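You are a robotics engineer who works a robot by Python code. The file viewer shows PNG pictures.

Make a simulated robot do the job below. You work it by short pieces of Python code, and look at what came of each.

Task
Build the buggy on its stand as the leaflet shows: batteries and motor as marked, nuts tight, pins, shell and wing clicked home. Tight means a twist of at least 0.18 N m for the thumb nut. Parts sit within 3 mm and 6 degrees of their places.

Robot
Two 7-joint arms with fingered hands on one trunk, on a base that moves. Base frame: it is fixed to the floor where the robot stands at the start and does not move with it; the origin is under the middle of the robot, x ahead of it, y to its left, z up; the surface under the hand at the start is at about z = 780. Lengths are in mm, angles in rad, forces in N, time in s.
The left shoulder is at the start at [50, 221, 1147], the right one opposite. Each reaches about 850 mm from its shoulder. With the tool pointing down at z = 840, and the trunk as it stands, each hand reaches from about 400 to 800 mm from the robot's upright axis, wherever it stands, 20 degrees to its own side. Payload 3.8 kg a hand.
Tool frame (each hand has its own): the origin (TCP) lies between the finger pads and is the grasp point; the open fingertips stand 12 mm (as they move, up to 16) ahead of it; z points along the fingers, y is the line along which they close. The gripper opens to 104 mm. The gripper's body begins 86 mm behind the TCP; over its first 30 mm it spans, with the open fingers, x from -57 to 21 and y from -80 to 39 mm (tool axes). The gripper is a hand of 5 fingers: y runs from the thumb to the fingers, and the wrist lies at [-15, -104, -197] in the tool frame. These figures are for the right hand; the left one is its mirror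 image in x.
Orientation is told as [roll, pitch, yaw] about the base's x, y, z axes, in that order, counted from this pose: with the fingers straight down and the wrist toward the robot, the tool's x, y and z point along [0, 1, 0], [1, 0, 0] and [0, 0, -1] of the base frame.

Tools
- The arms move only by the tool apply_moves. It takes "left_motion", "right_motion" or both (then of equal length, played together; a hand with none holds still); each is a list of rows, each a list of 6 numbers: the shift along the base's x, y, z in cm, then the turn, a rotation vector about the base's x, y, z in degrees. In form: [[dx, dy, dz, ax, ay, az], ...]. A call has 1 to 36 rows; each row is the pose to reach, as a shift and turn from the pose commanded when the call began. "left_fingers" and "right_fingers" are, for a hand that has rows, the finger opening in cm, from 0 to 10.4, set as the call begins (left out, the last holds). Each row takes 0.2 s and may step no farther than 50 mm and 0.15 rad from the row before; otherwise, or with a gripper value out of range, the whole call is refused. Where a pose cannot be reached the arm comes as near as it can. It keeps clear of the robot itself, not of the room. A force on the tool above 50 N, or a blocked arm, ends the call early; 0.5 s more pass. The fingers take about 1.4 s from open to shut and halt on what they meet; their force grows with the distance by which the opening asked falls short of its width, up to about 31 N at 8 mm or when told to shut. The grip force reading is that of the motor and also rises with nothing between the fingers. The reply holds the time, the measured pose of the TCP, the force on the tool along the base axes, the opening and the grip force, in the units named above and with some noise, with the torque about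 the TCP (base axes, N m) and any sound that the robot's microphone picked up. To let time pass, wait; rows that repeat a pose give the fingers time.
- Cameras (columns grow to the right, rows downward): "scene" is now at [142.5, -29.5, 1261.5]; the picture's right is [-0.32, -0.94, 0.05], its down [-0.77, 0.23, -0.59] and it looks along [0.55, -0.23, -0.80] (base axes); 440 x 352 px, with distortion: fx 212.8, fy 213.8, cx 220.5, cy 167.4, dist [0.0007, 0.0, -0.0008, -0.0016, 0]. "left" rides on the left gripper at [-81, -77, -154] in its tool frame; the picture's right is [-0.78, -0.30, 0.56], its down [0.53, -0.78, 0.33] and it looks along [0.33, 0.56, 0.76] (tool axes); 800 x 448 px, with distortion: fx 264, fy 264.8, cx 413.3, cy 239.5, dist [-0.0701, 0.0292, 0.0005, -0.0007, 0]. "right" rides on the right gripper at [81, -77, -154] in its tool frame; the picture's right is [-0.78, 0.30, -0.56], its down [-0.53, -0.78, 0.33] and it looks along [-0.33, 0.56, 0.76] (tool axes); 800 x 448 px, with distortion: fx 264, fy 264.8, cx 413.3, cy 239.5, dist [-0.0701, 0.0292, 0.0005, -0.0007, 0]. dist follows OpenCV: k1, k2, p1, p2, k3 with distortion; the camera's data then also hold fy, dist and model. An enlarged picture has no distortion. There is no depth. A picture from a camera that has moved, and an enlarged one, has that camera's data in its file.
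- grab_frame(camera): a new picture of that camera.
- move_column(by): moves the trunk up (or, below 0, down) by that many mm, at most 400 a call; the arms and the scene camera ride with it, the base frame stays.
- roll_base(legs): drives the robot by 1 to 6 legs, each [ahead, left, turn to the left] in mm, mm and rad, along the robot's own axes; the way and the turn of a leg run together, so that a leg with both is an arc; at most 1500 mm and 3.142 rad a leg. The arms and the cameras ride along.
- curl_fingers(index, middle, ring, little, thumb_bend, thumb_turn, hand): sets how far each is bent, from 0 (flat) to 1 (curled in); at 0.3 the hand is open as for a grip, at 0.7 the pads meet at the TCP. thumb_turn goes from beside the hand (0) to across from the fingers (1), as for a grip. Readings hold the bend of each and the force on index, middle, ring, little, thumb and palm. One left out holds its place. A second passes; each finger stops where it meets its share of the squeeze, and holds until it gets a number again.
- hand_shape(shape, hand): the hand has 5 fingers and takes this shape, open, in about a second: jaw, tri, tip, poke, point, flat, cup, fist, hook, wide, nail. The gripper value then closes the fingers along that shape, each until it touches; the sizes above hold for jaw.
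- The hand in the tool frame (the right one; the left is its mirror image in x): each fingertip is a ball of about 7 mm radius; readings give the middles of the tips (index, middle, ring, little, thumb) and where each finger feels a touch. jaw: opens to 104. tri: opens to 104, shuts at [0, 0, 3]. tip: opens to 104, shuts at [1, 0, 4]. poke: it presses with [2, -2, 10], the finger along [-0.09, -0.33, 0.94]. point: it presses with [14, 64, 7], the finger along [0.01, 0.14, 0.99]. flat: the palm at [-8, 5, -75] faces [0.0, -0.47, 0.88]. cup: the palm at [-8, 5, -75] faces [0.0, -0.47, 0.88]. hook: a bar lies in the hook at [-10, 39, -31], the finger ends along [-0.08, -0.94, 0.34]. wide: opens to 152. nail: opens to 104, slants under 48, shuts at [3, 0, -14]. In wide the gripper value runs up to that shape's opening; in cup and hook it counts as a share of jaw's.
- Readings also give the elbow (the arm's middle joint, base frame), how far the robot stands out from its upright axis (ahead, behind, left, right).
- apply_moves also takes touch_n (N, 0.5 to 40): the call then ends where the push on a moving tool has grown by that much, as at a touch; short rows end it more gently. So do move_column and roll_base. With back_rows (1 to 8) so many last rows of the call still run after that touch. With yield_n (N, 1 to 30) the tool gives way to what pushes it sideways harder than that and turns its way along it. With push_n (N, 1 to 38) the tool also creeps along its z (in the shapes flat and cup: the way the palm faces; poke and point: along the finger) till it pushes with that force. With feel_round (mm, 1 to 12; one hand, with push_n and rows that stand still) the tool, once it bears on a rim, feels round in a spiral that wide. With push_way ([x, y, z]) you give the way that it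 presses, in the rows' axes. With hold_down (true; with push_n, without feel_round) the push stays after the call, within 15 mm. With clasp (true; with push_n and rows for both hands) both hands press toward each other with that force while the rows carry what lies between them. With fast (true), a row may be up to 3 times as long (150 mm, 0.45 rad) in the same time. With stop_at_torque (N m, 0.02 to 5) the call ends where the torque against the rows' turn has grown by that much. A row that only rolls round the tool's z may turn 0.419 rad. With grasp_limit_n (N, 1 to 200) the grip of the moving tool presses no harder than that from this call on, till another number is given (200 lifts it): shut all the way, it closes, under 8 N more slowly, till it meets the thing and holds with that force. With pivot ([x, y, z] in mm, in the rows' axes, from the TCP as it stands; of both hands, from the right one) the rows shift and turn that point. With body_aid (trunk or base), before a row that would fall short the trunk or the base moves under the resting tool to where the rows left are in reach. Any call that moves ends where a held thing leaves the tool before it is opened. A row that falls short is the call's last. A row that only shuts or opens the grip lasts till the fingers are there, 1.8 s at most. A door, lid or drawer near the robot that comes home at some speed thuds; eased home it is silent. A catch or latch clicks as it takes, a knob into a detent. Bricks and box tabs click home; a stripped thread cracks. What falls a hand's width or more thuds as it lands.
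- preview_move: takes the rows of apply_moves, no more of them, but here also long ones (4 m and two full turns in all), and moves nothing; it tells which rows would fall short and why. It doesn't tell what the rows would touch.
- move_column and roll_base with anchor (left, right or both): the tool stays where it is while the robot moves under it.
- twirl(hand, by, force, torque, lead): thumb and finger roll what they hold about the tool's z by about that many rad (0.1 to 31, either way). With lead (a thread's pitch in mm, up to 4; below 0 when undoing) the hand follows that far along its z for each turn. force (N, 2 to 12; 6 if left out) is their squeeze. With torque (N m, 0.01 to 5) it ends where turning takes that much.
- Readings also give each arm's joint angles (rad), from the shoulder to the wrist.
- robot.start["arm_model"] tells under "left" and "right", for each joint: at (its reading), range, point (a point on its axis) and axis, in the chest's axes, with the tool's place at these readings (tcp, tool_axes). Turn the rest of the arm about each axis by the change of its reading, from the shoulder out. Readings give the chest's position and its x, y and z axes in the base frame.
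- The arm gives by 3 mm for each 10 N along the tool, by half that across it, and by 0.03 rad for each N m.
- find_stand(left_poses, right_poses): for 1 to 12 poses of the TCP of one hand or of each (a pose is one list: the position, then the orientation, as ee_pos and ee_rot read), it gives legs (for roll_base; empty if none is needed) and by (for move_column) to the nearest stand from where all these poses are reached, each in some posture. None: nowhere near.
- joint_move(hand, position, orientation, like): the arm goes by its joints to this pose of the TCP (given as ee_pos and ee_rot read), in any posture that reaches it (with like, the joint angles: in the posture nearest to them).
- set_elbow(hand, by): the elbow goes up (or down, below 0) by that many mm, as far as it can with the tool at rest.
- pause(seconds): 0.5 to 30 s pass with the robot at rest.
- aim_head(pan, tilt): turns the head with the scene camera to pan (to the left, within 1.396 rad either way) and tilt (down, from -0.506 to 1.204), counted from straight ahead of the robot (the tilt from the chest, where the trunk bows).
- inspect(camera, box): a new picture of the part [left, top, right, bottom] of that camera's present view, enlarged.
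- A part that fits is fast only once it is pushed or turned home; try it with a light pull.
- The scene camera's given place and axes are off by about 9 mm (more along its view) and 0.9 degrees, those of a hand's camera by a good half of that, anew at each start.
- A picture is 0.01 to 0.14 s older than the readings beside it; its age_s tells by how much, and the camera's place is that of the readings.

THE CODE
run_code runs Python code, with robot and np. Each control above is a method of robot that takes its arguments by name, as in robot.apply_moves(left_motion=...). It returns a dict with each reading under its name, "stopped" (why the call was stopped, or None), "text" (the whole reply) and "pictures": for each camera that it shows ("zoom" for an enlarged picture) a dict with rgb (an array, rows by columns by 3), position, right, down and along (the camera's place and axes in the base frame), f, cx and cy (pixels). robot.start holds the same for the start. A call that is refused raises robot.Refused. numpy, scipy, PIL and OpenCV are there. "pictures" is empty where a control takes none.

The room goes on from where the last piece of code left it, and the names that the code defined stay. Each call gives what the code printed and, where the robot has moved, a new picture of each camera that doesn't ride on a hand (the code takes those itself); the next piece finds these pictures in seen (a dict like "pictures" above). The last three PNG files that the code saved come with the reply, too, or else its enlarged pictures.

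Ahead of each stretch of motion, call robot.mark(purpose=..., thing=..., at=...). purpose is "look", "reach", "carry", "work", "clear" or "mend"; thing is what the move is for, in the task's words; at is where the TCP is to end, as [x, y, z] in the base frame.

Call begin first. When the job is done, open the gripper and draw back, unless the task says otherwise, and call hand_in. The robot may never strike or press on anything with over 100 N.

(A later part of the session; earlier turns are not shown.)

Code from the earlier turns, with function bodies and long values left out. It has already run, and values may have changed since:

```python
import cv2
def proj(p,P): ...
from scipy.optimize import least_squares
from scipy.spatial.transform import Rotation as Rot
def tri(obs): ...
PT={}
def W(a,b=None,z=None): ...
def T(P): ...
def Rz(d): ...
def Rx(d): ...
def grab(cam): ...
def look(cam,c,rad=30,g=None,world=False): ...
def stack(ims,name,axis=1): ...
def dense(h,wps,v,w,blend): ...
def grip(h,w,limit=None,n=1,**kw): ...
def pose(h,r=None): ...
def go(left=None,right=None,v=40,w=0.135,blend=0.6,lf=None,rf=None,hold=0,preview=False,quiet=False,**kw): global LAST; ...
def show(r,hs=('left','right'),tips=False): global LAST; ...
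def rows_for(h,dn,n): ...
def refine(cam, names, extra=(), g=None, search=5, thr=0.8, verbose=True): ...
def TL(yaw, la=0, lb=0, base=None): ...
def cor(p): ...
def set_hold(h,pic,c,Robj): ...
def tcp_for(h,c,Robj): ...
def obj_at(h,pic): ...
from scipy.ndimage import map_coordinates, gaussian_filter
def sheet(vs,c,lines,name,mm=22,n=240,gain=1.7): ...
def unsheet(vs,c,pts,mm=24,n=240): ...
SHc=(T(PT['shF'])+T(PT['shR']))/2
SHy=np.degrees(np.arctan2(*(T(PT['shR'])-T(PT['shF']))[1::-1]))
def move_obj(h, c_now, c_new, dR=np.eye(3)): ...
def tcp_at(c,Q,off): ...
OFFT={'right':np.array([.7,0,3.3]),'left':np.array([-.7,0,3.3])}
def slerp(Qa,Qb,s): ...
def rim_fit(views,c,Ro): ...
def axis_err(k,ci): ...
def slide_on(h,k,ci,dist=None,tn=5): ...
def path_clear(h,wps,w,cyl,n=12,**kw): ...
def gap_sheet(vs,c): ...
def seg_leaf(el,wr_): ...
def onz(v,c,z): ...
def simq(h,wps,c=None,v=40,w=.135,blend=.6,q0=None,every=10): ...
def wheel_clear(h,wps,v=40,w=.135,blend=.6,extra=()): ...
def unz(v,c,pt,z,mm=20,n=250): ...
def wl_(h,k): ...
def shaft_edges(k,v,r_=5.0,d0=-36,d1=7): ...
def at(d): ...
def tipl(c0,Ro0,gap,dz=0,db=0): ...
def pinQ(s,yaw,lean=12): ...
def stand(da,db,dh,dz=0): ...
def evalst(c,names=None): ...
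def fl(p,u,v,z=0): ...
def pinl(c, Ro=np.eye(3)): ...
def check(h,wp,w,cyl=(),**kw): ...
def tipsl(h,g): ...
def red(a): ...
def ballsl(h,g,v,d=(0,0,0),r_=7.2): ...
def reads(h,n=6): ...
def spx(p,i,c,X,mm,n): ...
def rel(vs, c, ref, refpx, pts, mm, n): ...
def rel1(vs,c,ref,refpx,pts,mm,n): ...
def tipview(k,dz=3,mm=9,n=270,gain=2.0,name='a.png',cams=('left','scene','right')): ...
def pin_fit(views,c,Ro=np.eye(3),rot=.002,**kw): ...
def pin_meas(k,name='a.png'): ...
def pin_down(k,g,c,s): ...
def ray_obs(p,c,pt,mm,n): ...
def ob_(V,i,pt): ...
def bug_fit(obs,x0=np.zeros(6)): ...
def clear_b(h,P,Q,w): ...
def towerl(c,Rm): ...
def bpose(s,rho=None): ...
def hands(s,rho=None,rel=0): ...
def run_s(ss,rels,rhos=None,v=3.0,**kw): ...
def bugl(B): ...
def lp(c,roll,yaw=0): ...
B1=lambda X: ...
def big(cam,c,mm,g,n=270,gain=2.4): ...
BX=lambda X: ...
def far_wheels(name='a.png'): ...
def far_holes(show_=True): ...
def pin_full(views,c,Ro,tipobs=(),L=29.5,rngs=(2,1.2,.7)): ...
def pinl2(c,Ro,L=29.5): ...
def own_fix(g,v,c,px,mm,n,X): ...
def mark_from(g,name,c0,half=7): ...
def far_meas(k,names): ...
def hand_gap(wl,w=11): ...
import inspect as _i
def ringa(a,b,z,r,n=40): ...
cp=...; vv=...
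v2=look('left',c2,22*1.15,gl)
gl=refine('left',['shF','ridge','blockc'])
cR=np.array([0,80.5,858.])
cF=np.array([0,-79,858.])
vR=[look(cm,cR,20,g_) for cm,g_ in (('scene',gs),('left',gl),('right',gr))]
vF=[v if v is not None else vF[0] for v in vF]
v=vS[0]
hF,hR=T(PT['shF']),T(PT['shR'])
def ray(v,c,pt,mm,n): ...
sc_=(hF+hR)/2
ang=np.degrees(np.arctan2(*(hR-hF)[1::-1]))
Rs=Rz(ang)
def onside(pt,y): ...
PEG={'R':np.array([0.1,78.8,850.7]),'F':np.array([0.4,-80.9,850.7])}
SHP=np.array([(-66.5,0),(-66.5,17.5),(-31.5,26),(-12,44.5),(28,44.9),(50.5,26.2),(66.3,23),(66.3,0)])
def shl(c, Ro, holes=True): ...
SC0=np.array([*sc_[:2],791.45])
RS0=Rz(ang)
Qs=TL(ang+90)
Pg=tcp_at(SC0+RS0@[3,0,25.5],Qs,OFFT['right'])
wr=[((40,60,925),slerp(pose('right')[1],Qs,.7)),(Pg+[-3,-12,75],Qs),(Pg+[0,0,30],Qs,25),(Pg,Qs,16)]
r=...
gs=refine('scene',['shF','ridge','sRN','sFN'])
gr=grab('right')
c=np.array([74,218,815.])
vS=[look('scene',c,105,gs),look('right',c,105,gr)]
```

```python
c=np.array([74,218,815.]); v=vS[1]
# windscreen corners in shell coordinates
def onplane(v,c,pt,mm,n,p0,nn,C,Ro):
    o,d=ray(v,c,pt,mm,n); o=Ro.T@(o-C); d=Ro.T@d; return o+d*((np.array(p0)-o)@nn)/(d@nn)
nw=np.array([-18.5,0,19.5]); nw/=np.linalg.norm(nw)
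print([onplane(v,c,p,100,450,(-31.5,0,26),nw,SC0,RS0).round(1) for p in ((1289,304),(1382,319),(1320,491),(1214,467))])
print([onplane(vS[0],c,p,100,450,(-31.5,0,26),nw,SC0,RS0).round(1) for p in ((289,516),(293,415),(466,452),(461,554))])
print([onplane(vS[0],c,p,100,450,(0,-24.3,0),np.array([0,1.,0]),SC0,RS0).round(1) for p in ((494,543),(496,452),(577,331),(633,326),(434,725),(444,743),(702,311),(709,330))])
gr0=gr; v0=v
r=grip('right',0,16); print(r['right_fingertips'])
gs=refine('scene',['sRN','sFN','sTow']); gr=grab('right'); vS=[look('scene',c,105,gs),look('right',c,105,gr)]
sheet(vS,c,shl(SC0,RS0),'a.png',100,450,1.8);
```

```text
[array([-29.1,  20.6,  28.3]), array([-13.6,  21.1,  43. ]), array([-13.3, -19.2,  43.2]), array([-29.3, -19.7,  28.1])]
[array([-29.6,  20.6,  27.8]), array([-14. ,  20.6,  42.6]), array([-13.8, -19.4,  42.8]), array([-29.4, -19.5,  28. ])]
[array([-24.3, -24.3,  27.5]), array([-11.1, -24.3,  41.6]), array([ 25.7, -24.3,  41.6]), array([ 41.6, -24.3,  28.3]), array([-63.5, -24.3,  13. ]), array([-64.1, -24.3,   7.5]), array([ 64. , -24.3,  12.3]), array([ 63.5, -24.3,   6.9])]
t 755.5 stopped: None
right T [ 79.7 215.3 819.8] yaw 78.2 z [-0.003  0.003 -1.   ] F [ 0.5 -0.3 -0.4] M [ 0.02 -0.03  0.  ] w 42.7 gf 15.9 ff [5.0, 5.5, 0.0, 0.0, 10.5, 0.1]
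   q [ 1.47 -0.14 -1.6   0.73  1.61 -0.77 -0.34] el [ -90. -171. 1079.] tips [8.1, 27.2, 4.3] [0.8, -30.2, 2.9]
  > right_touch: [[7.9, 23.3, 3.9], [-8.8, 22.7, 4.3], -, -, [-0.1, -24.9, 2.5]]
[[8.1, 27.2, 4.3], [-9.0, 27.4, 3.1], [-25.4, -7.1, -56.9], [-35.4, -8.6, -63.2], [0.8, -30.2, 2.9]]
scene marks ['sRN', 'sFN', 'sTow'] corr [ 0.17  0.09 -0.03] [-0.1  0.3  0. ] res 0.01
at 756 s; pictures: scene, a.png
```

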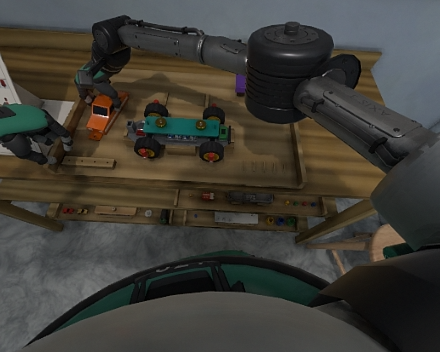

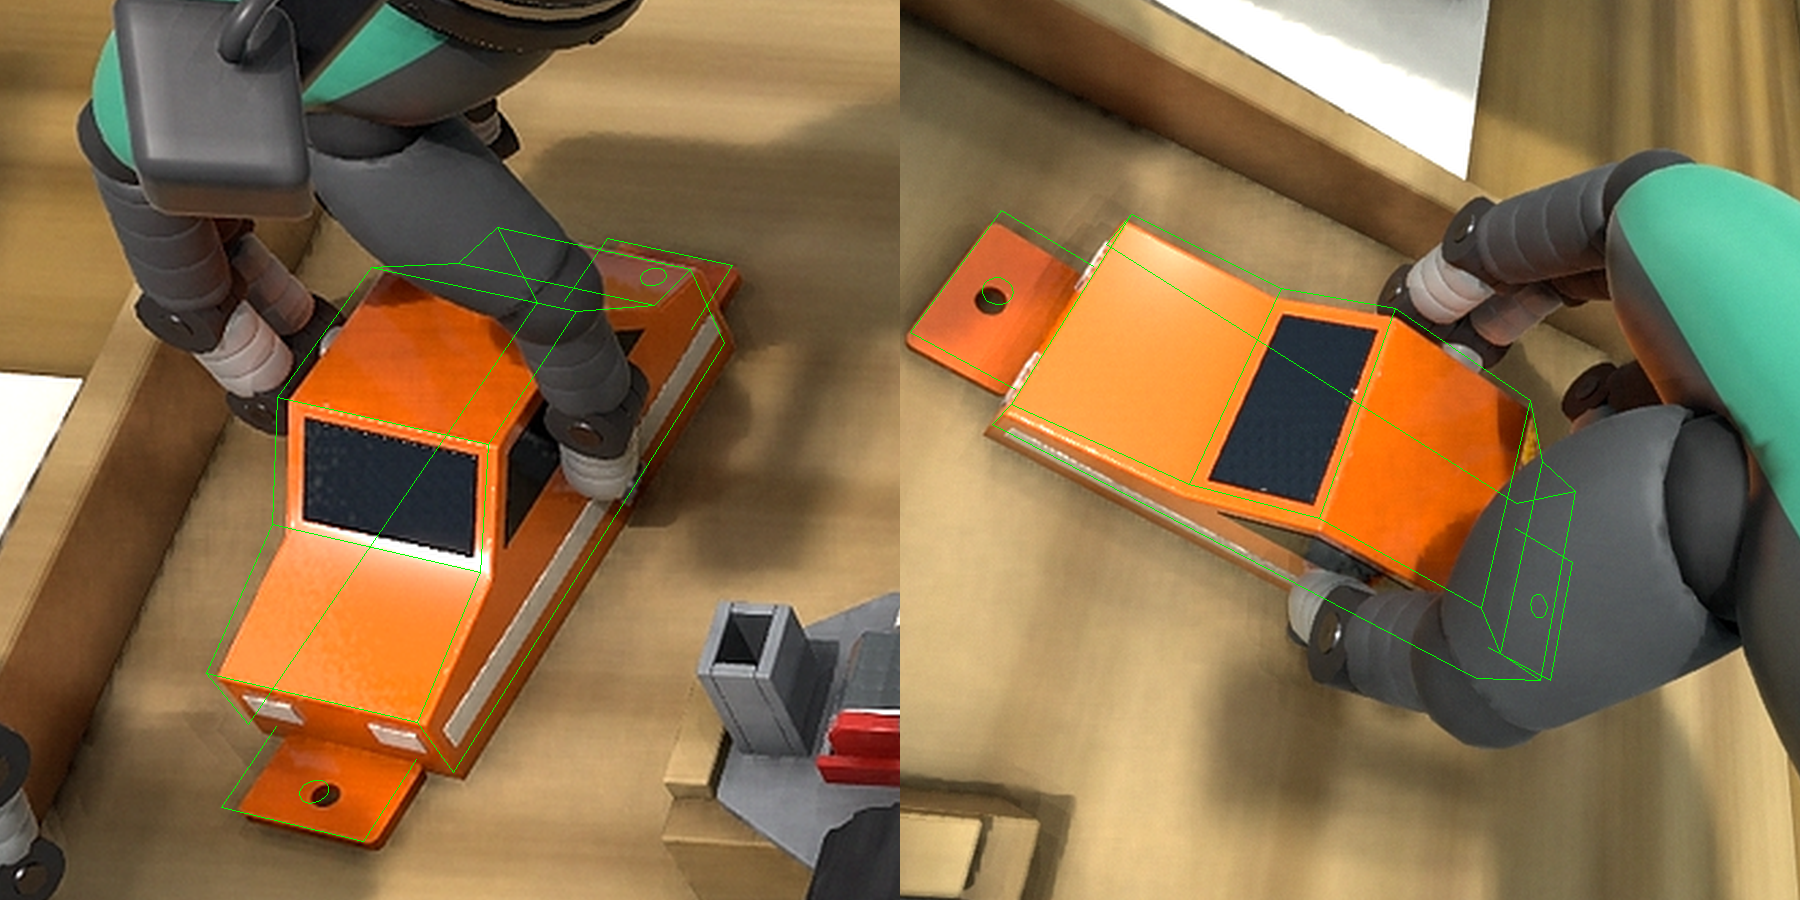

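```python
HWs=24.35
def sh_model():
    faces=[]; edges=[]
    prof=list(map(tuple,SHP))
    for y in (-HWs,HWs):
        f=[(x,y,z) for x,z in prof]; faces.append(f); edges+=[(f[i],f[(i+1)%len(f)],None) for i in range(len(f))]
    for i in range(len(prof)):
        (x0,z0),(x1,z1)=prof[i],prof[(i+1)%len(prof)]; faces.append([(x0,-HWs,z0),(x0,HWs,z0),(x1,HWs,z1),(x1,-HWs,z1)]); edges.append(((x0,-HWs,z0),(x0,HWs,z0),None))
    t=np.linspace(0,2*np.pi,17)
    for s in (-1,1):
        for z in (0,2):
            f=[(s*66.5,-16,z),(s*89,-16,z),(s*89,16,z),(s*66.5,16,z)]; faces.append(f)
            edges+=[((s*67,-16,z),(s*87,-16,z),None),((s*89,-14,z),(s*89,14,z),None),((s*67,16,z),(s*87,16,z),None)]
        for (p,q) in (((66.5,-16),(89,-16)),((89,-16),(89,16)),((89,16),(66.5,16))): faces.append([(s*p[0],p[1],0),(s*q[0],q[1],0),(s*q[0],q[1],2),(s*p[0],p[1],2)])
    w=[(-29.4,20.1,28.05),(-13.7,20.1,42.9),(-13.7,-20.1,42.9),(-29.4,-20.1,28.05)]
    edges+=[(w[i],w[(i+1)%4],nw) for i in range(4)]
    for y in (-HWs,HWs):
        w=[(-24.3,y,27.7),(-11.1,y,41.6),(25.7,y,41.6),(41.6,y,27.7)]; edges+=[(w[i],w[(i+1)%4],np.array([0,np.sign(y),0.])) for i in range(4)]
    return faces,edges
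SHF,SHE=sh_model()
def orng(a): return (a[...,0]-a[...,1])/(a[...,0]+a[...,1]+25)
def sh_fit(views,c,Ro,rngs=(4,2,1,.8),sig=(5,5,5,.05,.05,.05),verbose=True):
    c=np.array(c,float)
    for rg in rngs:
        obs=[]
        for p in views:
            q=cor(p); a=gaussian_filter(p['rgb'].astype(float),(.6,.6,0)); sc=orng(a); H_,W_=sc.shape; f=lambda X:proj(q,W(c+np.array(X,float)@Ro.T))
            m=np.zeros((H_*3,W_*3),np.uint8)
            for fc in SHF: cv2.fillPoly(m,[np.round(((f(fc)+.5)*3-.5)*16).astype(np.int32)],1,shift=4)
            k=q['f']/((W(c)-q['position'])@q['along']); cam=Ro.T@(T(q['position'])-c)
            for A,B,nn in SHE:
                A=np.array(A,float);B=np.array(B,float)
                if nn is not None and (cam-A)@nn/np.linalg.norm(cam-A)<.3: continue
                uv=f([A,B]); e=uv[1]-uv[0]; L_=np.linalg.norm(e)
                if L_<4: continue
                n=np.array([e[1],-e[0]])/L_; M=max(int(L_/k/1.5),2)
                for s in (np.arange(M)+1)/(M+1):
                    p0=uv[0]+s*e; d=np.linspace(-rg,rg,41); pts=p0+d[:,None]*k*n
                    if pts.min()<3 or pts[:,0].max()>W_-4 or pts[:,1].max()>H_-4: continue
                    if nn is None:
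                        mm_=[m[int((y+.5)*3),int((x+.5)*3)] for x,y in (p0+n*.7,p0-n*.7)]
                        if mm_[0]==mm_[1]: continue
                        if mm_[0]: pts=pts[::-1]
                    v=map_coordinates(sc,[pts[:,1],pts[:,0]],order=1)
                    if nn is not None and v[:3].mean()<v[-3:].mean(): pts=pts[::-1]; v=v[::-1]
                    ins,out=v[:3].mean(),v[-3:].mean()
                    if ins<.22 or out>.17 or ins-out<.13: continue
                    # blend in linear colour for an unbiased edge
                    col=np.stack([map_coordinates(a[...,z],[pts[:,1],pts[:,0]],order=1) for z in range(3)],1); c1,c2=col[:3].mean(0),col[-3:].mean(0); vv=(col-c2)@(c1-c2)/((c1-c2)@(c1-c2))
                    ii=np.nonzero(vv>.5)[0][-1]
                    if ii>=40: continue
                    fr=(vv[ii]-.5)/(vv[ii]-vv[ii+1]); obs.append((q,A,B,pts[ii]+fr*(pts[ii+1]-pts[ii]),k,id(p)))
        groups={}
        for o in obs: groups.setdefault(o[5],[]).append(o)
        G=[(g_[0][0],np.array([o[1] for o in g_]),np.array([o[2] for o in g_]),np.array([o[3] for o in g_]),g_[0][4]) for g_ in groups.values()]
        def res(x):
            Rm=Rot.from_rotvec(x[3:]).as_matrix()@Ro; out=[]
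            for q,A,B,pt,k in G:
                ua=proj(q,W(c+x[:3]+A@Rm.T)); ub=proj(q,W(c+x[:3]+B@Rm.T)); e=ub-ua; d=pt-ua; out.append((e[:,1]*d[:,0]-e[:,0]*d[:,1])/np.linalg.norm(e,axis=1)/k/.25)
            return np.r_[np.concatenate(out),x/np.array(sig)]
        s=least_squares(res,np.zeros(6),loss='cauchy'); c=c+s.x[:3]; Ro=Rot.from_rotvec(s.x[3:]).as_matrix()@Ro
    if verbose: print('shell',c.round(2),'rpy',Rot.from_matrix(Ro).as_euler('xyz',degrees=True).round(2),'n',[len(g_[1]) for g_ in G],'med',(np.median(np.abs(s.fun[:-6]))*.25).round(2))
    return c,Ro
c1,R1=sh_fit([v0],SC0,RS0)
c1,R1=sh_fit([vS[0]],SC0+RS0@[0,-2.7,0],RS0,sig=(5,5,.05,.002,.002,.05))
c2,R2=sh_fit([vS[1]],c1,R1)
c3,R3=sh_fit(vS,c1,R1)
sheet(vS,c,shl(c3,R3),'a.png',100,450,1.8)
```

```text
shell [ 74.04 217.69 791.83] rpy [ -0.61   0.33 -11.49] n [196] med 0.1
shell [ 73.2  214.32 791.48] rpy [ -0.86   0.05 -11.35] n [186] med 0.07
shell [ 73.43 214.92 791.58] rpy [ -0.96   0.53 -11.42] n [193] med 0.12
shell [ 73.6  215.74 789.83] rpy [ -0.67   1.29 -10.68] n [150, 159] med 0.14
at 756 s; pictures: a.png
```

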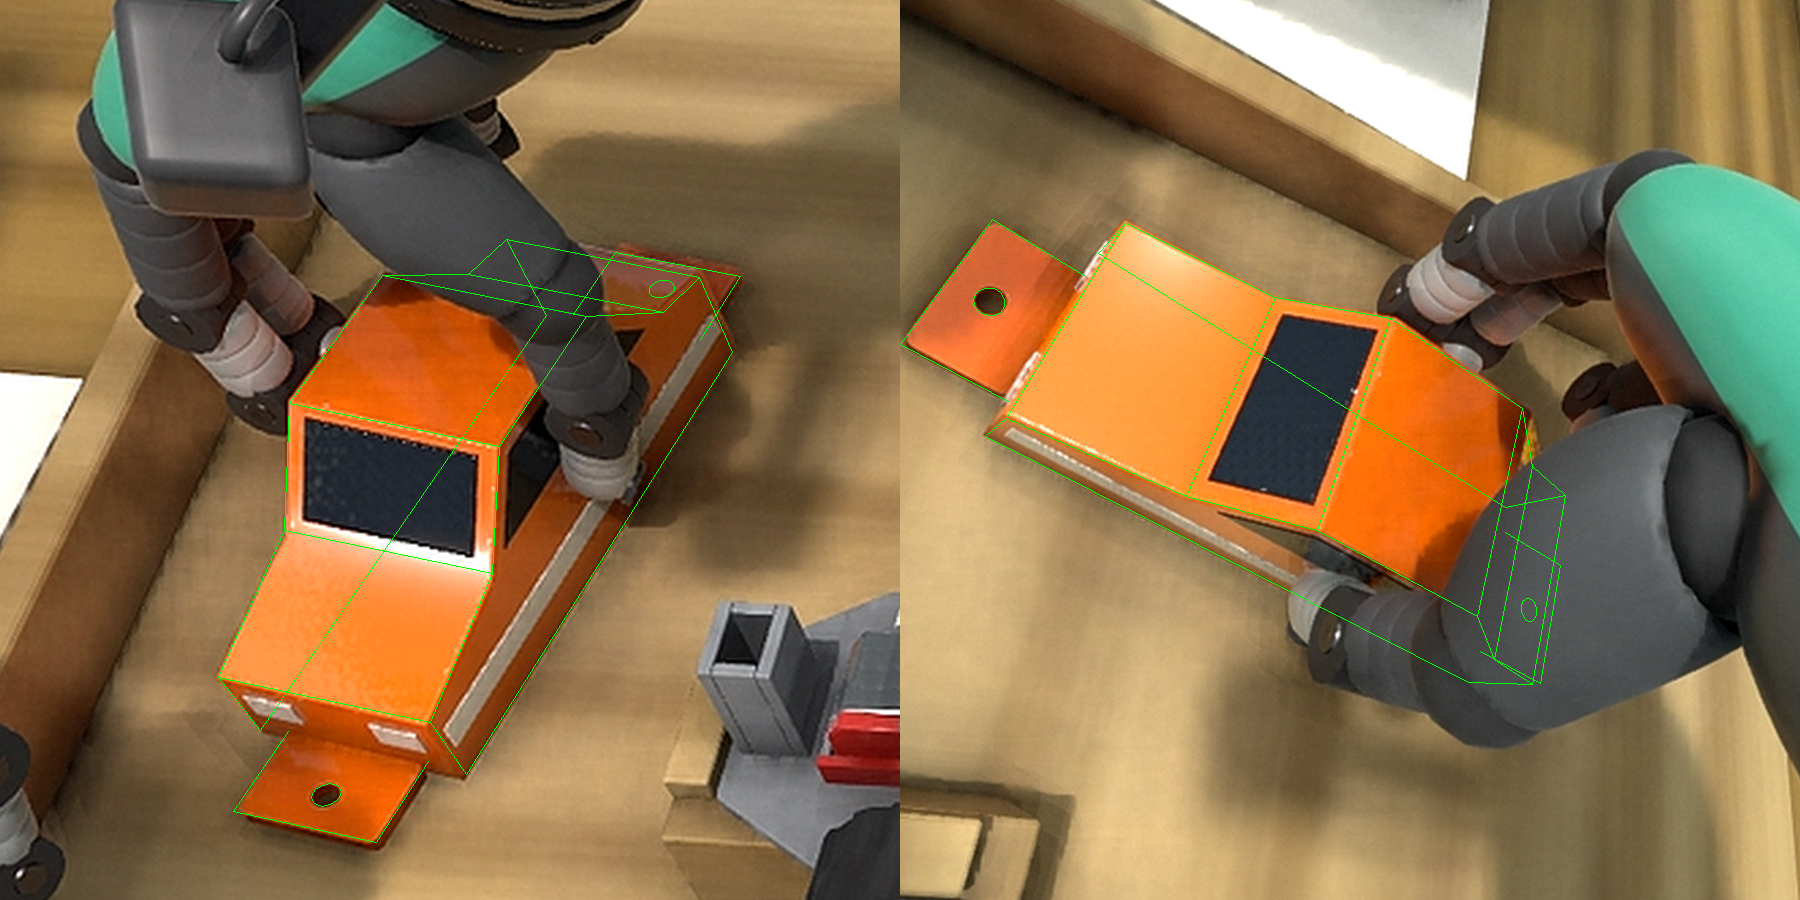

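```python
set_hold('right',gr,np.array([73.4,214.8,791.45]),Rz(-11.4))
pc=(PEG['R']+PEG['F'])/2; pang=np.degrees(np.arctan2(*(PEG['R']-PEG['F'])[1::-1])); print(pc,pang)
Pt,Qt=tcp_for('right',pc+[0,0,18.5],Rz(pang)); P,Q=pose('right'); print(Pt)
wr=[(P+[0,0,22],Q,16),(P+[-5,-15,85],slerp(Q,Qt,.08),30),((35,105,928),slerp(Q,Qt,.5)),(Pt+[2,8,22],slerp(Q,Qt,.97)),(Pt,Qt,12)]
o=simq('right',wr); print(min(x[3] for x in o),max(x[2] for x in o),o[-1][1].round(2),o[-1][4].round())
print(robot.preview_move(right_motion=rows_for('right',dense('right',wr,40,.135,.6),22))['text'][:300])
```

```text
in hand [ 5.05 -1.2  28.72]
[  0.25  -1.05 850.7 ] 90.1076312688489
[ -0.90086952   4.16976485 897.88955163]
0.23939687016681593 1.071527053196596e-12 [ 1.63  0.21 -1.63  1.13  2.13 -1.74 -1.96] [ -54. -267. 1128.]
every row is in reach
right fingertips at the last pose, as now bent (base frame): [[355.0, -120.0, 894.0], [361.0, -103.0, 894.0], [399.0, -99.0, 955.0], [404.0, -89.0, 960.0], [414.0, -131.0, 895.0]]
at 756 s; pictures: scene
```

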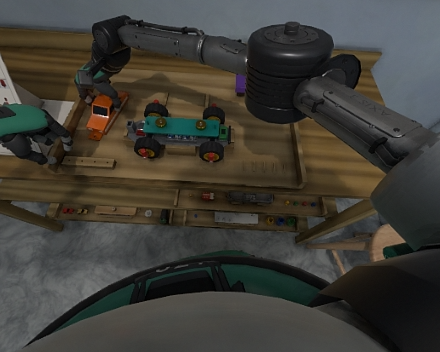

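```python
robot.mark(purpose='carry',thing='shell onto the deck pegs',at=W(Pt).tolist())
r=go(right=wr)
def sh_meas(name='a.png',rngs=(4,2,1,.8)):
    gs=refine('scene',['sRN','sFN','sTow']); gl=refine('left',['lRN','lTow']); gr=grab('right'); c0,Ro0=obj_at('right',gr); cc=c0+[0,0,15]
    vs=[look('scene',cc,105,gs),look('left',cc,105,gl),look('right',cc,105,gr)]; print('own',c0.round(2),Rot.from_matrix(Ro0).as_euler('xyz',degrees=True).round(2))
    fits=[sh_fit([v],c0,Ro0,rngs) for v in vs]
    stack([sheet([v],cc,shl(*f_),None,105,330,1.9) for v,f_ in zip(vs,fits)],name); return (gs,gl,gr),vs,fits
G,vs,fits=sh_meas()
```

```text
t 760.0 stopped: None
right T [ -1.8   3.1 897.3] yaw 179.6 z [-0.004 -0.013 -1.   ] F [-0.7 -0.2  0.4] M [0.   0.   0.03] w 40.4 gf 16.2 ff [7.9, 7.4, 0.1, 0.1, 15.2, 0.1]
   q [ 1.52  0.22 -1.43  1.14  1.96 -1.84 -1.9 ] el [ -59. -267. 1098.] tips [7.9, 27.1, 4.0] [0.8, -30.2, 2.9]
  > right_touch: [[7.8, 21.9, 4.4], [-8.9, 22.7, 3.9], -, -, [-0.2, -25.7, 2.8]]
scene marks ['sRN', 'sFN', 'sTow'] corr [ 0.21  0.07 -0.01] [-0.1  0.3  0.1] res 0.01  
left marks ['lRN', 'lTow'] corr [-0.   -0.    0.08] [ 0. -0.  0.] res 0.01 true tcp [-106.3  231.7  875.3]
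own [  1.78  -2.97 869.05] [ 0.11  0.5  89.86]
shell [  0.5   -3.24 870.75] rpy [ 0.66  0.31 89.94] n [212] med 0.09
shell [ -0.85  -3.46 871.8 ] rpy [-0.42  1.93 88.09] n [154] med 0.06
shell [  4.53  -3.23 872.25] rpy [-2.57  0.01 89.1 ] n [112] med 0.06
at 760 s; pictures: scene, a.png
```

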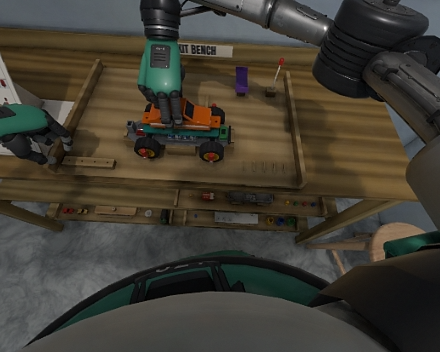

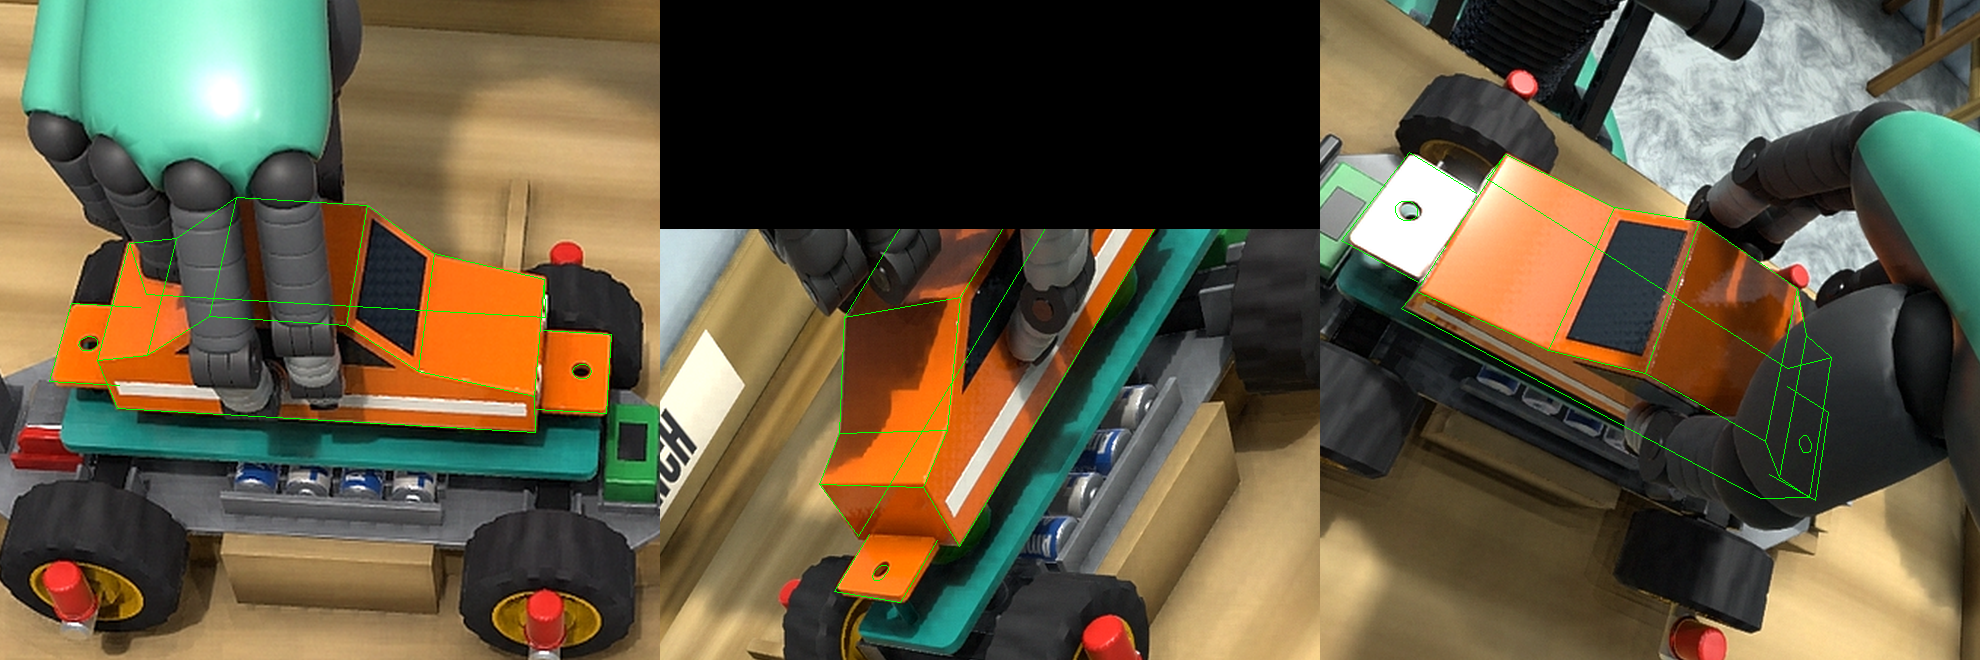

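```python
def tabviews(G,z=864):
    cR=np.array([0,79,z*1.]); cF=np.array([0,-81,z*1.])
    vR=[look('scene',cR,26,G[0]),look('left',cR,26,G[1])]; vF=[look('scene',cF,26,G[0]),look('right',cF,26,G[2])]
    stack([sheet(vR,cR,[],None,22,330,2.0),sheet(vF,cF,[],None,22,330,1.7)],'a.png',0); return vR,vF,cR,cF
vR,vF,cR,cF=tabviews(G)
```

```text
at 760 s; pictures: a.png
```

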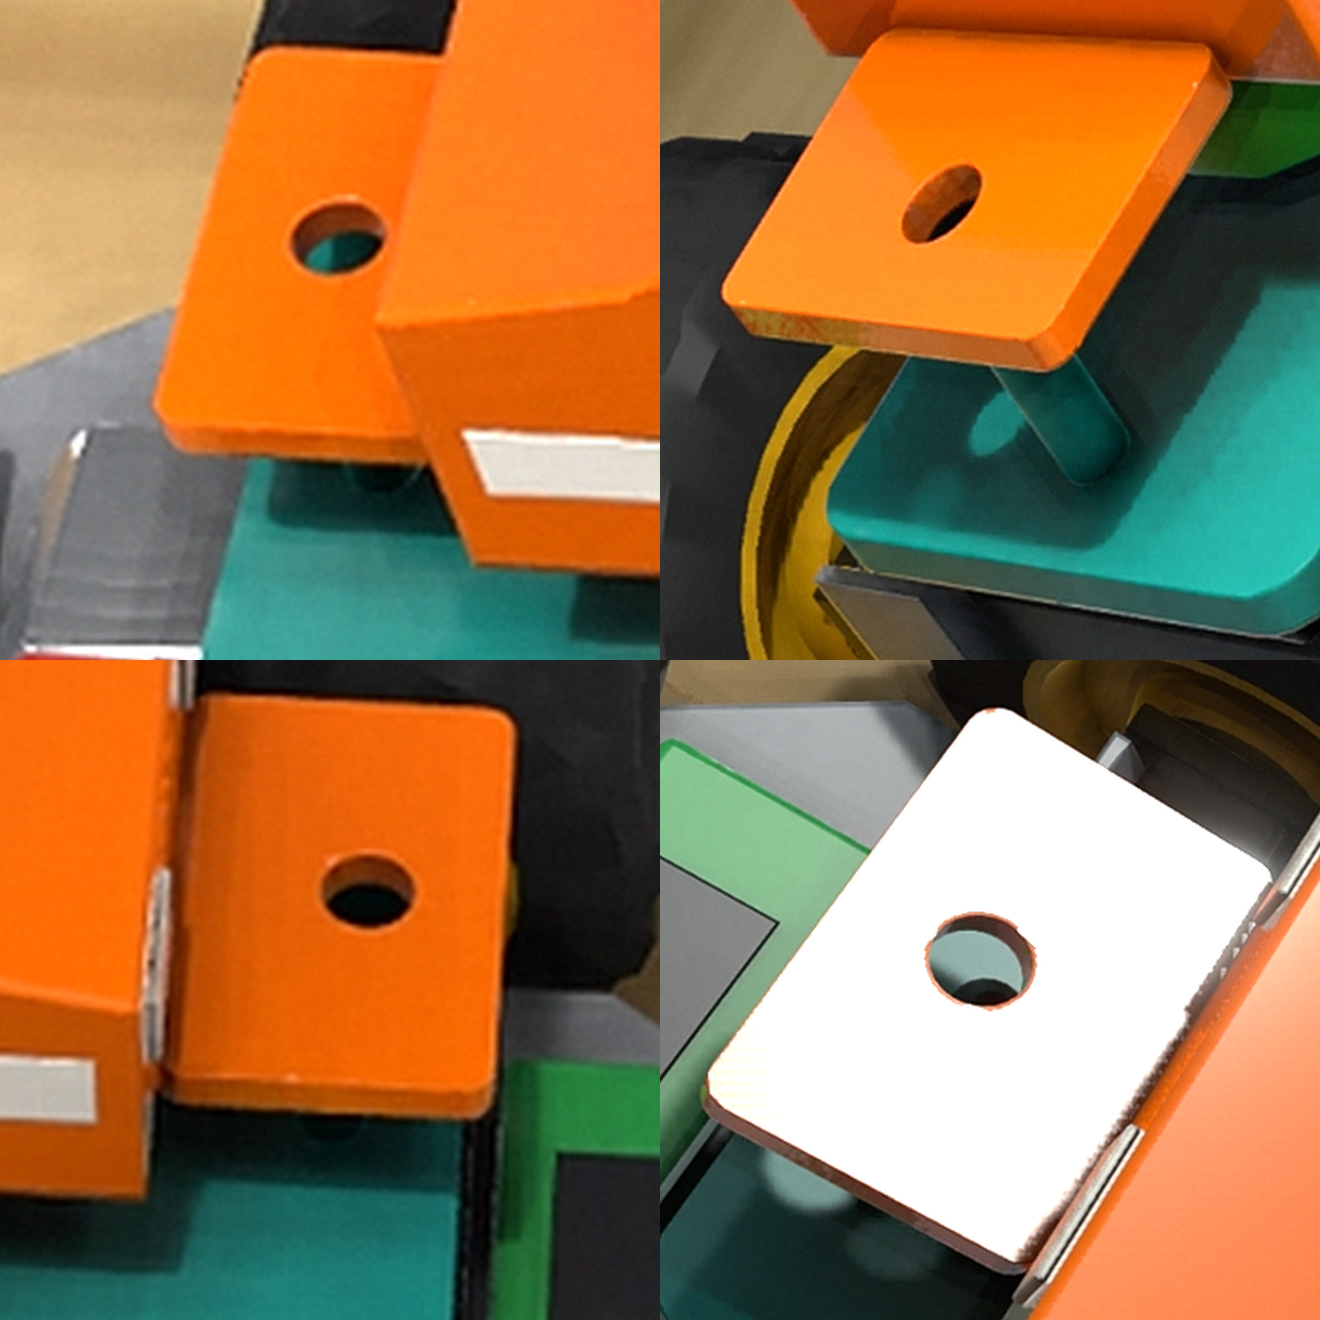

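```python
hR_=unsheet(vR,cR,[(340,237),(942,203)],22,330); pb=unsheet(vR,cR,[(383,459),(1093,449)],22,330)
hF_=unsheet(vF,cF,[(367,891),(980,960)],22,330)
for z in (872,873,874,875): print(z,unz(vF[0],cF,(367,891),z,22,330).round(1),unz(vF[1],cF,(980,960),z,22,330).round(1))
# right camera against the front near pin and the receiver's label
c=np.array([-75,-75.4,851.6]); vv=look('right',c,22,G[2]); cp,_=pin_fit([vv],c); print(onz(vv,cp,851.6))
vv=look('scene',c,22,G[0]); cp,_=pin_fit([vv],c); print(onz(vv,cp,851.6))
c=np.array([0,-103,838.]); v2=[look('scene',c,30,G[0]),look('right',c,30,G[2])]; sheet(v2,c,[],'a.png',26,330,1.8);
```

```text
Traceback (most recent call last):
  File "code285", line 1, in <module>
    hR_=unsheet(vR,cR,[(340,237),(942,203)],22,330); pb=unsheet(vR,cR,[(383,459),(1093,449)],22,330)
  File "code122", line 7, in unsheet
    X=triT(*obs); print(X.round(2),'res px',[((proj(cor(p),W(X))[0]+.5)*s-.5-[u,v]).round(1).tolist() for p,s,u,v in obs]); return X
  File "code72", line 4, in triT
    def triT(*obs): return T(tri([(p,(u+.5)/s-.5,(v+.5)/s-.5) for p,s,u,v in obs]))
                             ~~~^^^^^^^^^^^^^^^^^^^^^^^^^^^^^^^^^^^^^^^^^^^^^^^^^^
  File "code11", line 31, in tri
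    q=cor(p); d=ray(q,u,v); M=np.eye(3)-np.outer(d,d); A+=M; b+=M@q['position']
                ~~~^^^^^^^
TypeError: ray() missing 2 required positional arguments: 'mm' and 'n'
at 760 s; pictures: none, as the robot has not moved
```

```python
ray2=ray
def onplane(v,c,pt,mm,n,p0,nn,C,Ro):
    o,d=ray2(v,c,pt,mm,n); o=Ro.T@(o-C); d=Ro.T@d; return o+d*((np.array(p0)-o)@nn)/(d@nn)
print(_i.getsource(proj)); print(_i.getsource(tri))
import linecache
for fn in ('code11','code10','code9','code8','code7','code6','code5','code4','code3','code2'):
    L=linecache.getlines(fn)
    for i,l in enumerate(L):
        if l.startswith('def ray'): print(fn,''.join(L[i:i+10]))
import types,dis
def gl_names(co):
    s={i.argval for i in dis.get_instructions(co) if i.opname=='LOAD_GLOBAL'}
    for k in co.co_consts:
        if isinstance(k,types.CodeType): s|=gl_names(k)
    return s
mine={'c1','c2','c3','R1','R2','R3','v0','v1','v2','v3','nw','ang','Rs','sc_','G','PEG','fits','pc','hF','hR','Qs','Pg','Pt','Qt','vS','vR','vF','cR','cF','gs','gl','gr','g','c','v','r','P','Q','e','o','wl','wr','SHP','SHF','SHE','ims','nm','c_','shl','orng'}
for n_,f_ in list(globals().items()):
    if isinstance(f_,types.FunctionType) and f_.__code__.co_filename.startswith('code'):
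        x=gl_names(f_.__code__)&mine
        if x: print(n_,x)
```

```text
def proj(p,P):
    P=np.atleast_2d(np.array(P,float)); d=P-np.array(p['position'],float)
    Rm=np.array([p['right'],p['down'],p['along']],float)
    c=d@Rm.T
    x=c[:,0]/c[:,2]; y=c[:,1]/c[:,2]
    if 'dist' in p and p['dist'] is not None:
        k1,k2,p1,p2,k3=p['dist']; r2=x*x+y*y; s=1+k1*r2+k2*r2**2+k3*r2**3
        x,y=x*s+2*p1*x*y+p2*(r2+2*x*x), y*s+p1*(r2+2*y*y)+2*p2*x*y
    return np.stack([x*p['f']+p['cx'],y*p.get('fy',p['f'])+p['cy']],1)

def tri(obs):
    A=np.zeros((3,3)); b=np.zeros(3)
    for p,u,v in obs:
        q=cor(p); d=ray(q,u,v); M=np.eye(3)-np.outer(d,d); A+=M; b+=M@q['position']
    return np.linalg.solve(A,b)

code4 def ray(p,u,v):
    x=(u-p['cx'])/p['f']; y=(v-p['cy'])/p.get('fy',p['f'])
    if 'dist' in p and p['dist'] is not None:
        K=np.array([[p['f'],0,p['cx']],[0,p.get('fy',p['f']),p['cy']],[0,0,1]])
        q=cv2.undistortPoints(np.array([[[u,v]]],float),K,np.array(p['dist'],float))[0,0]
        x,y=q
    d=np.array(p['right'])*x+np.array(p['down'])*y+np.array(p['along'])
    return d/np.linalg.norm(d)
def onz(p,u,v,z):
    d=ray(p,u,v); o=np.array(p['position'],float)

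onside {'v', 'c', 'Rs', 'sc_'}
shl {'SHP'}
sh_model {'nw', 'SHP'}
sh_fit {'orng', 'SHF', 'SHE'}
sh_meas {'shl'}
at 760 s; pictures: none, as the robot has not moved
```

```python
L=linecache.getlines('code4'); i=[k for k,l in enumerate(L) if l.startswith('def ray')][0]; exec(''.join(L[i:i+8]),globals())
hR_=unsheet(vR,cR,[(340,237),(942,203)],22,330); pb=unsheet(vR,cR,[(383,459),(1093,449)],22,330)
hF_=unsheet(vF,cF,[(367,891),(980,960)],22,330)
for z in (872,873,874,875): print(z,unz(vF[0],cF,(367,891),z,22,330).round(1),unz(vF[1],cF,(980,960),z,22,330).round(1))
c=np.array([-75,-75.4,851.6]); vv=look('right',c,22,G[2]); cp,_=pin_fit([vv],c); print(onz(vv,cp,851.6))
vv=look('scene',c,22,G[0]); cp,_=pin_fit([vv],c); print(onz(vv,cp,851.6))
c=np.array([0,-103,838.]); v2=[look('scene',c,30,G[0]),look('right',c,30,G[2])]; sheet(v2,c,[],'a.png',26,330,1.8);
```

```text
[  0.81  76.31 872.45] res px [[1.0, 3.1], [-3.0, -1.0]]
[ -1.09  78.44 852.26] res px [[0.3, 1.2], [-1.1, -0.4]]
[  1.81 -82.76 872.29] res px [[-4.4, -0.1], [-4.3, -2.3]]
872 [  2.1 -83.  872. ] [  1.7 -82.5 872. ]
873 [  1.2 -83.1 873. ] [  2.1 -82.5 873. ]
874 [  0.4 -83.1 874. ] [  2.5 -82.4 874. ]
875 [ -0.5 -83.1 875. ] [  2.9 -82.4 875. ]
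fit [-74.82 -75.77 851.9 ] axis [ 0. -0.  1.] rot [ 0.  0. -0.] n [41] rms 0.19
[-75.04202172 -75.76670034 851.6       ]
fit [-74.86 -76.32 851.52] axis [ 0. -0.  1.] rot [0. 0. 0.] n [44] rms 0.12
[-74.91354737 -76.32003195 851.6       ]
at 760 s; pictures: a.png
```

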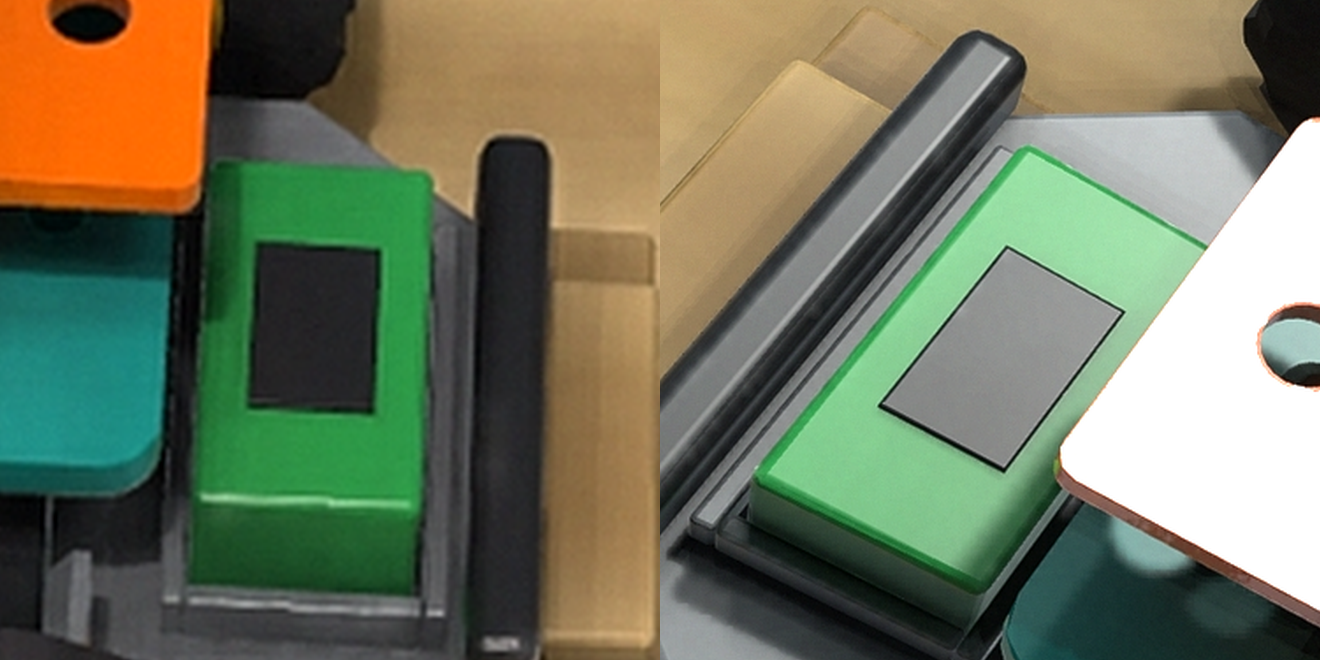

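```python
cs=np.array([1.5,-3.2,869.3]); dR=Rx(0.45)
print((dR@np.array([0,-80,0.])))
P1,Q1=move_obj('right',cs,cs+[-1.65,2.0,-1.5],dR); P2=P1+[0,0,-10.5]
robot.mark(purpose='carry',thing='shell onto the deck pegs',at=W(P2).tolist())
r=go(right=[(P1,Q1,2.5),(P2,Q1,4)],blend=.3,touch_n=3)
G=(refine('scene',['sRN','sFN','sTow']),refine('left',['lRN','lTow']),grab('right')); vR,vF,cR,cF=tabviews(G,860)
```

```text
[  0.         -79.99753261  -0.62831207]
t 761.4 stopped: None
right T [ -2.5   4.1 885.7] yaw 179.7 z [-0.002 -0.004 -1.   ] F [0.9 0.7 0.2] M [0.   0.   0.01] w 40.4 gf 16.5 ff [7.8, 7.5, 0.0, 0.0, 15.4, 0.0]
   q [ 1.52  0.22 -1.46  1.14  1.97 -1.8  -1.92] el [ -59. -267. 1094.] tips [7.9, 27.1, 4.0] [0.8, -30.2, 2.9]
  > right_touch: [[8.6, 21.9, 4.4], [-8.4, 22.6, 4.2], -, -, [-0.2, -26.2, 3.6]]
scene marks ['sRN', 'sFN', 'sTow'] corr [ 0.18  0.06 -0.01] [-0.1  0.3  0.1] res 0.01  
left marks ['lRN', 'lTow'] corr [0.   0.01 0.02] [ 0.  -0.   0.1] res 0.01 true tcp [-106.2  231.7  875.4]
at 761 s; pictures: scene, a.png
```

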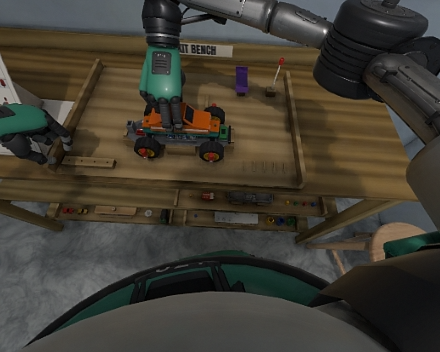

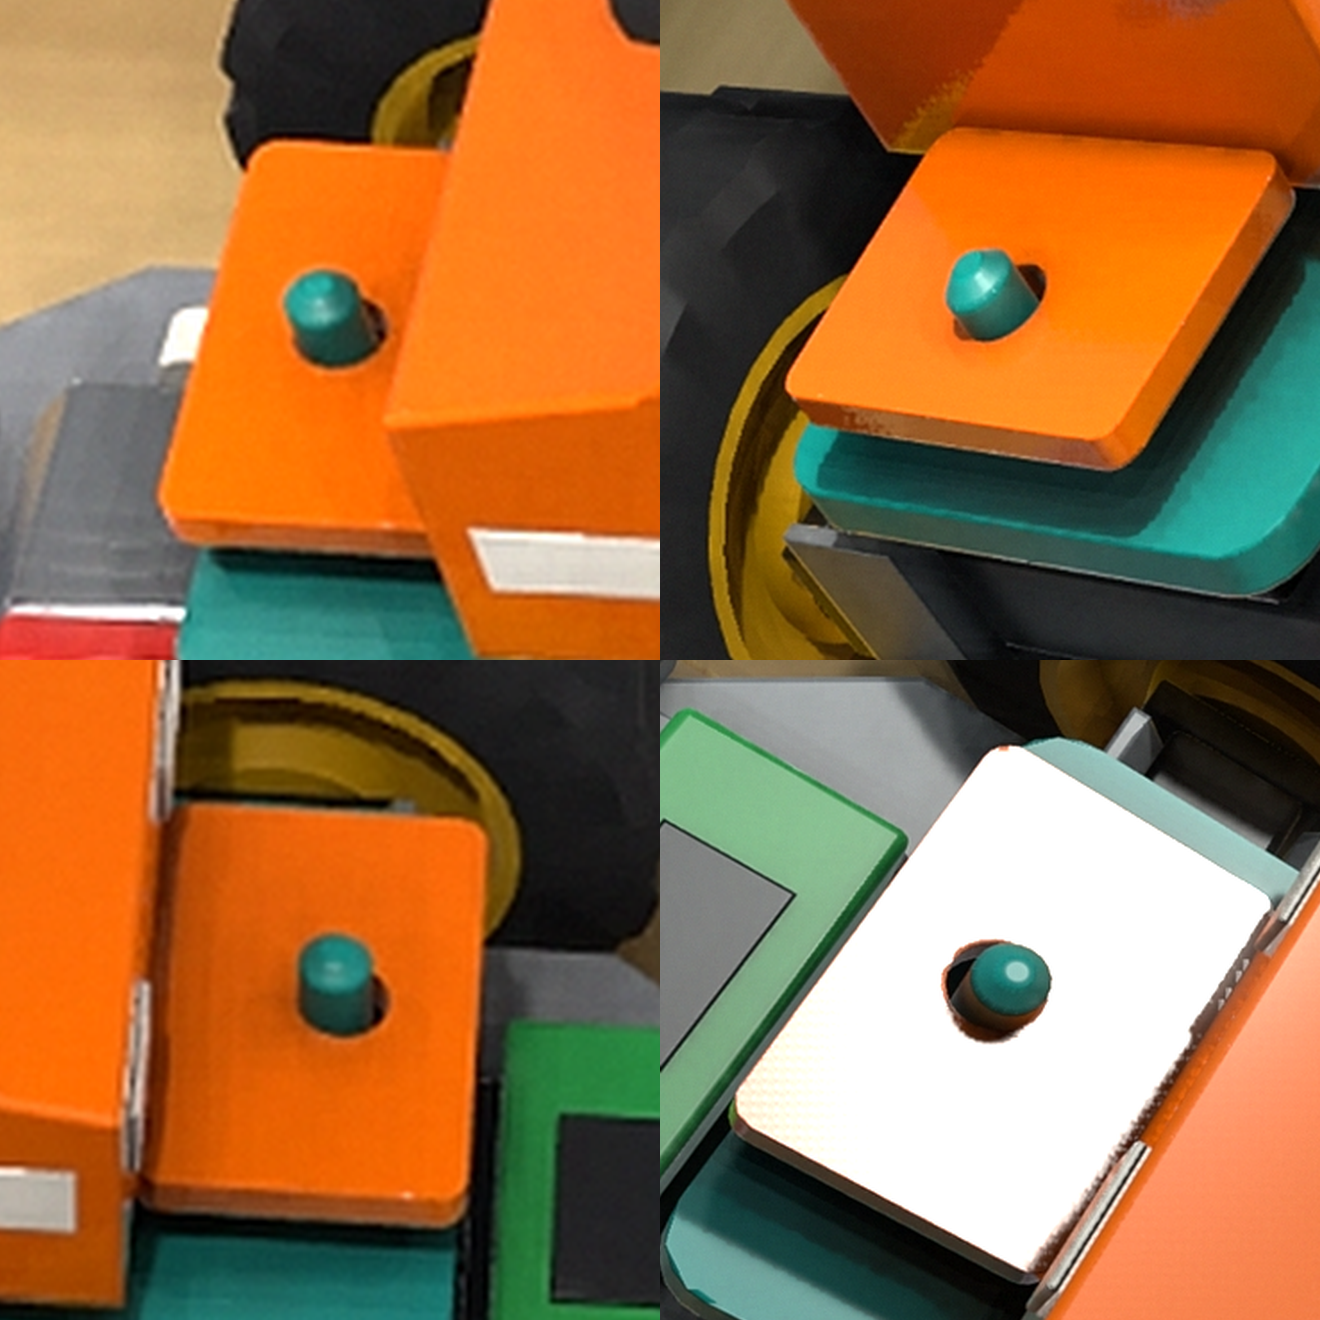

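```python
P,Q=pose('right'); P2=P+[0.3,0.6,-19]
robot.mark(purpose='work',thing='press the shell home',at=W(P+[0,0,-7]).tolist())
r=go(right=[(P+[0.3,0.6,-4],Q,2.5),(P2,Q,1.8)],blend=.3,touch_n=22,grasp_limit_n=27)
G=(refine('scene',['sRN','sFN','sTow']),refine('left',['lRN','lTow']),grab('right')); vR,vF,cR,cF=tabviews(G,856)
```

```text
t 764.3 stopped: stopped in row 12 (right hand): the force on the tool changed by as much as was asked; the commanded pose now lies on the row's line, as far along as the tool got
right T [ -3.5   6.8 878.6] yaw -180.0 z [-0.001 -0.001 -1.   ] F [-0.1 -1.   4.3] M [-0.01 -0.01  0.06] w 36.8 gf 27.1 ff [13.3, 14.3, 0.1, 0.1, 26.8, 0.0]
   q [ 1.5   0.21 -1.46  1.13  1.95 -1.8  -1.93] el [ -57. -265. 1092.] tips [8.0, 25.6, 3.7] [-0.1, -30.1, 1.7]
  > right_touch: [[8.2, 21.6, 3.9], [-8.3, 22.0, 2.8], -, -, [0.4, -25.6, 2.7]]
  > heard: snap
  > stopped in row 12 (right hand): the force on the tool changed by as much as was asked; the commanded pose now lies on the row's line, as far along as the tool got
scene marks ['sRN', 'sFN', 'sTow'] corr [ 0.27 -0.01  0.08] [-0.1  0.5 -0.9] res 0.04  
left marks ['lRN', 'lTow'] corr [-0.04 -1.71  0.54] [ 1.5 -0.   0.4] res 0.12 true tcp [-107.4  231.5  875.9]
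at 764 s; pictures: scene, a.png
```

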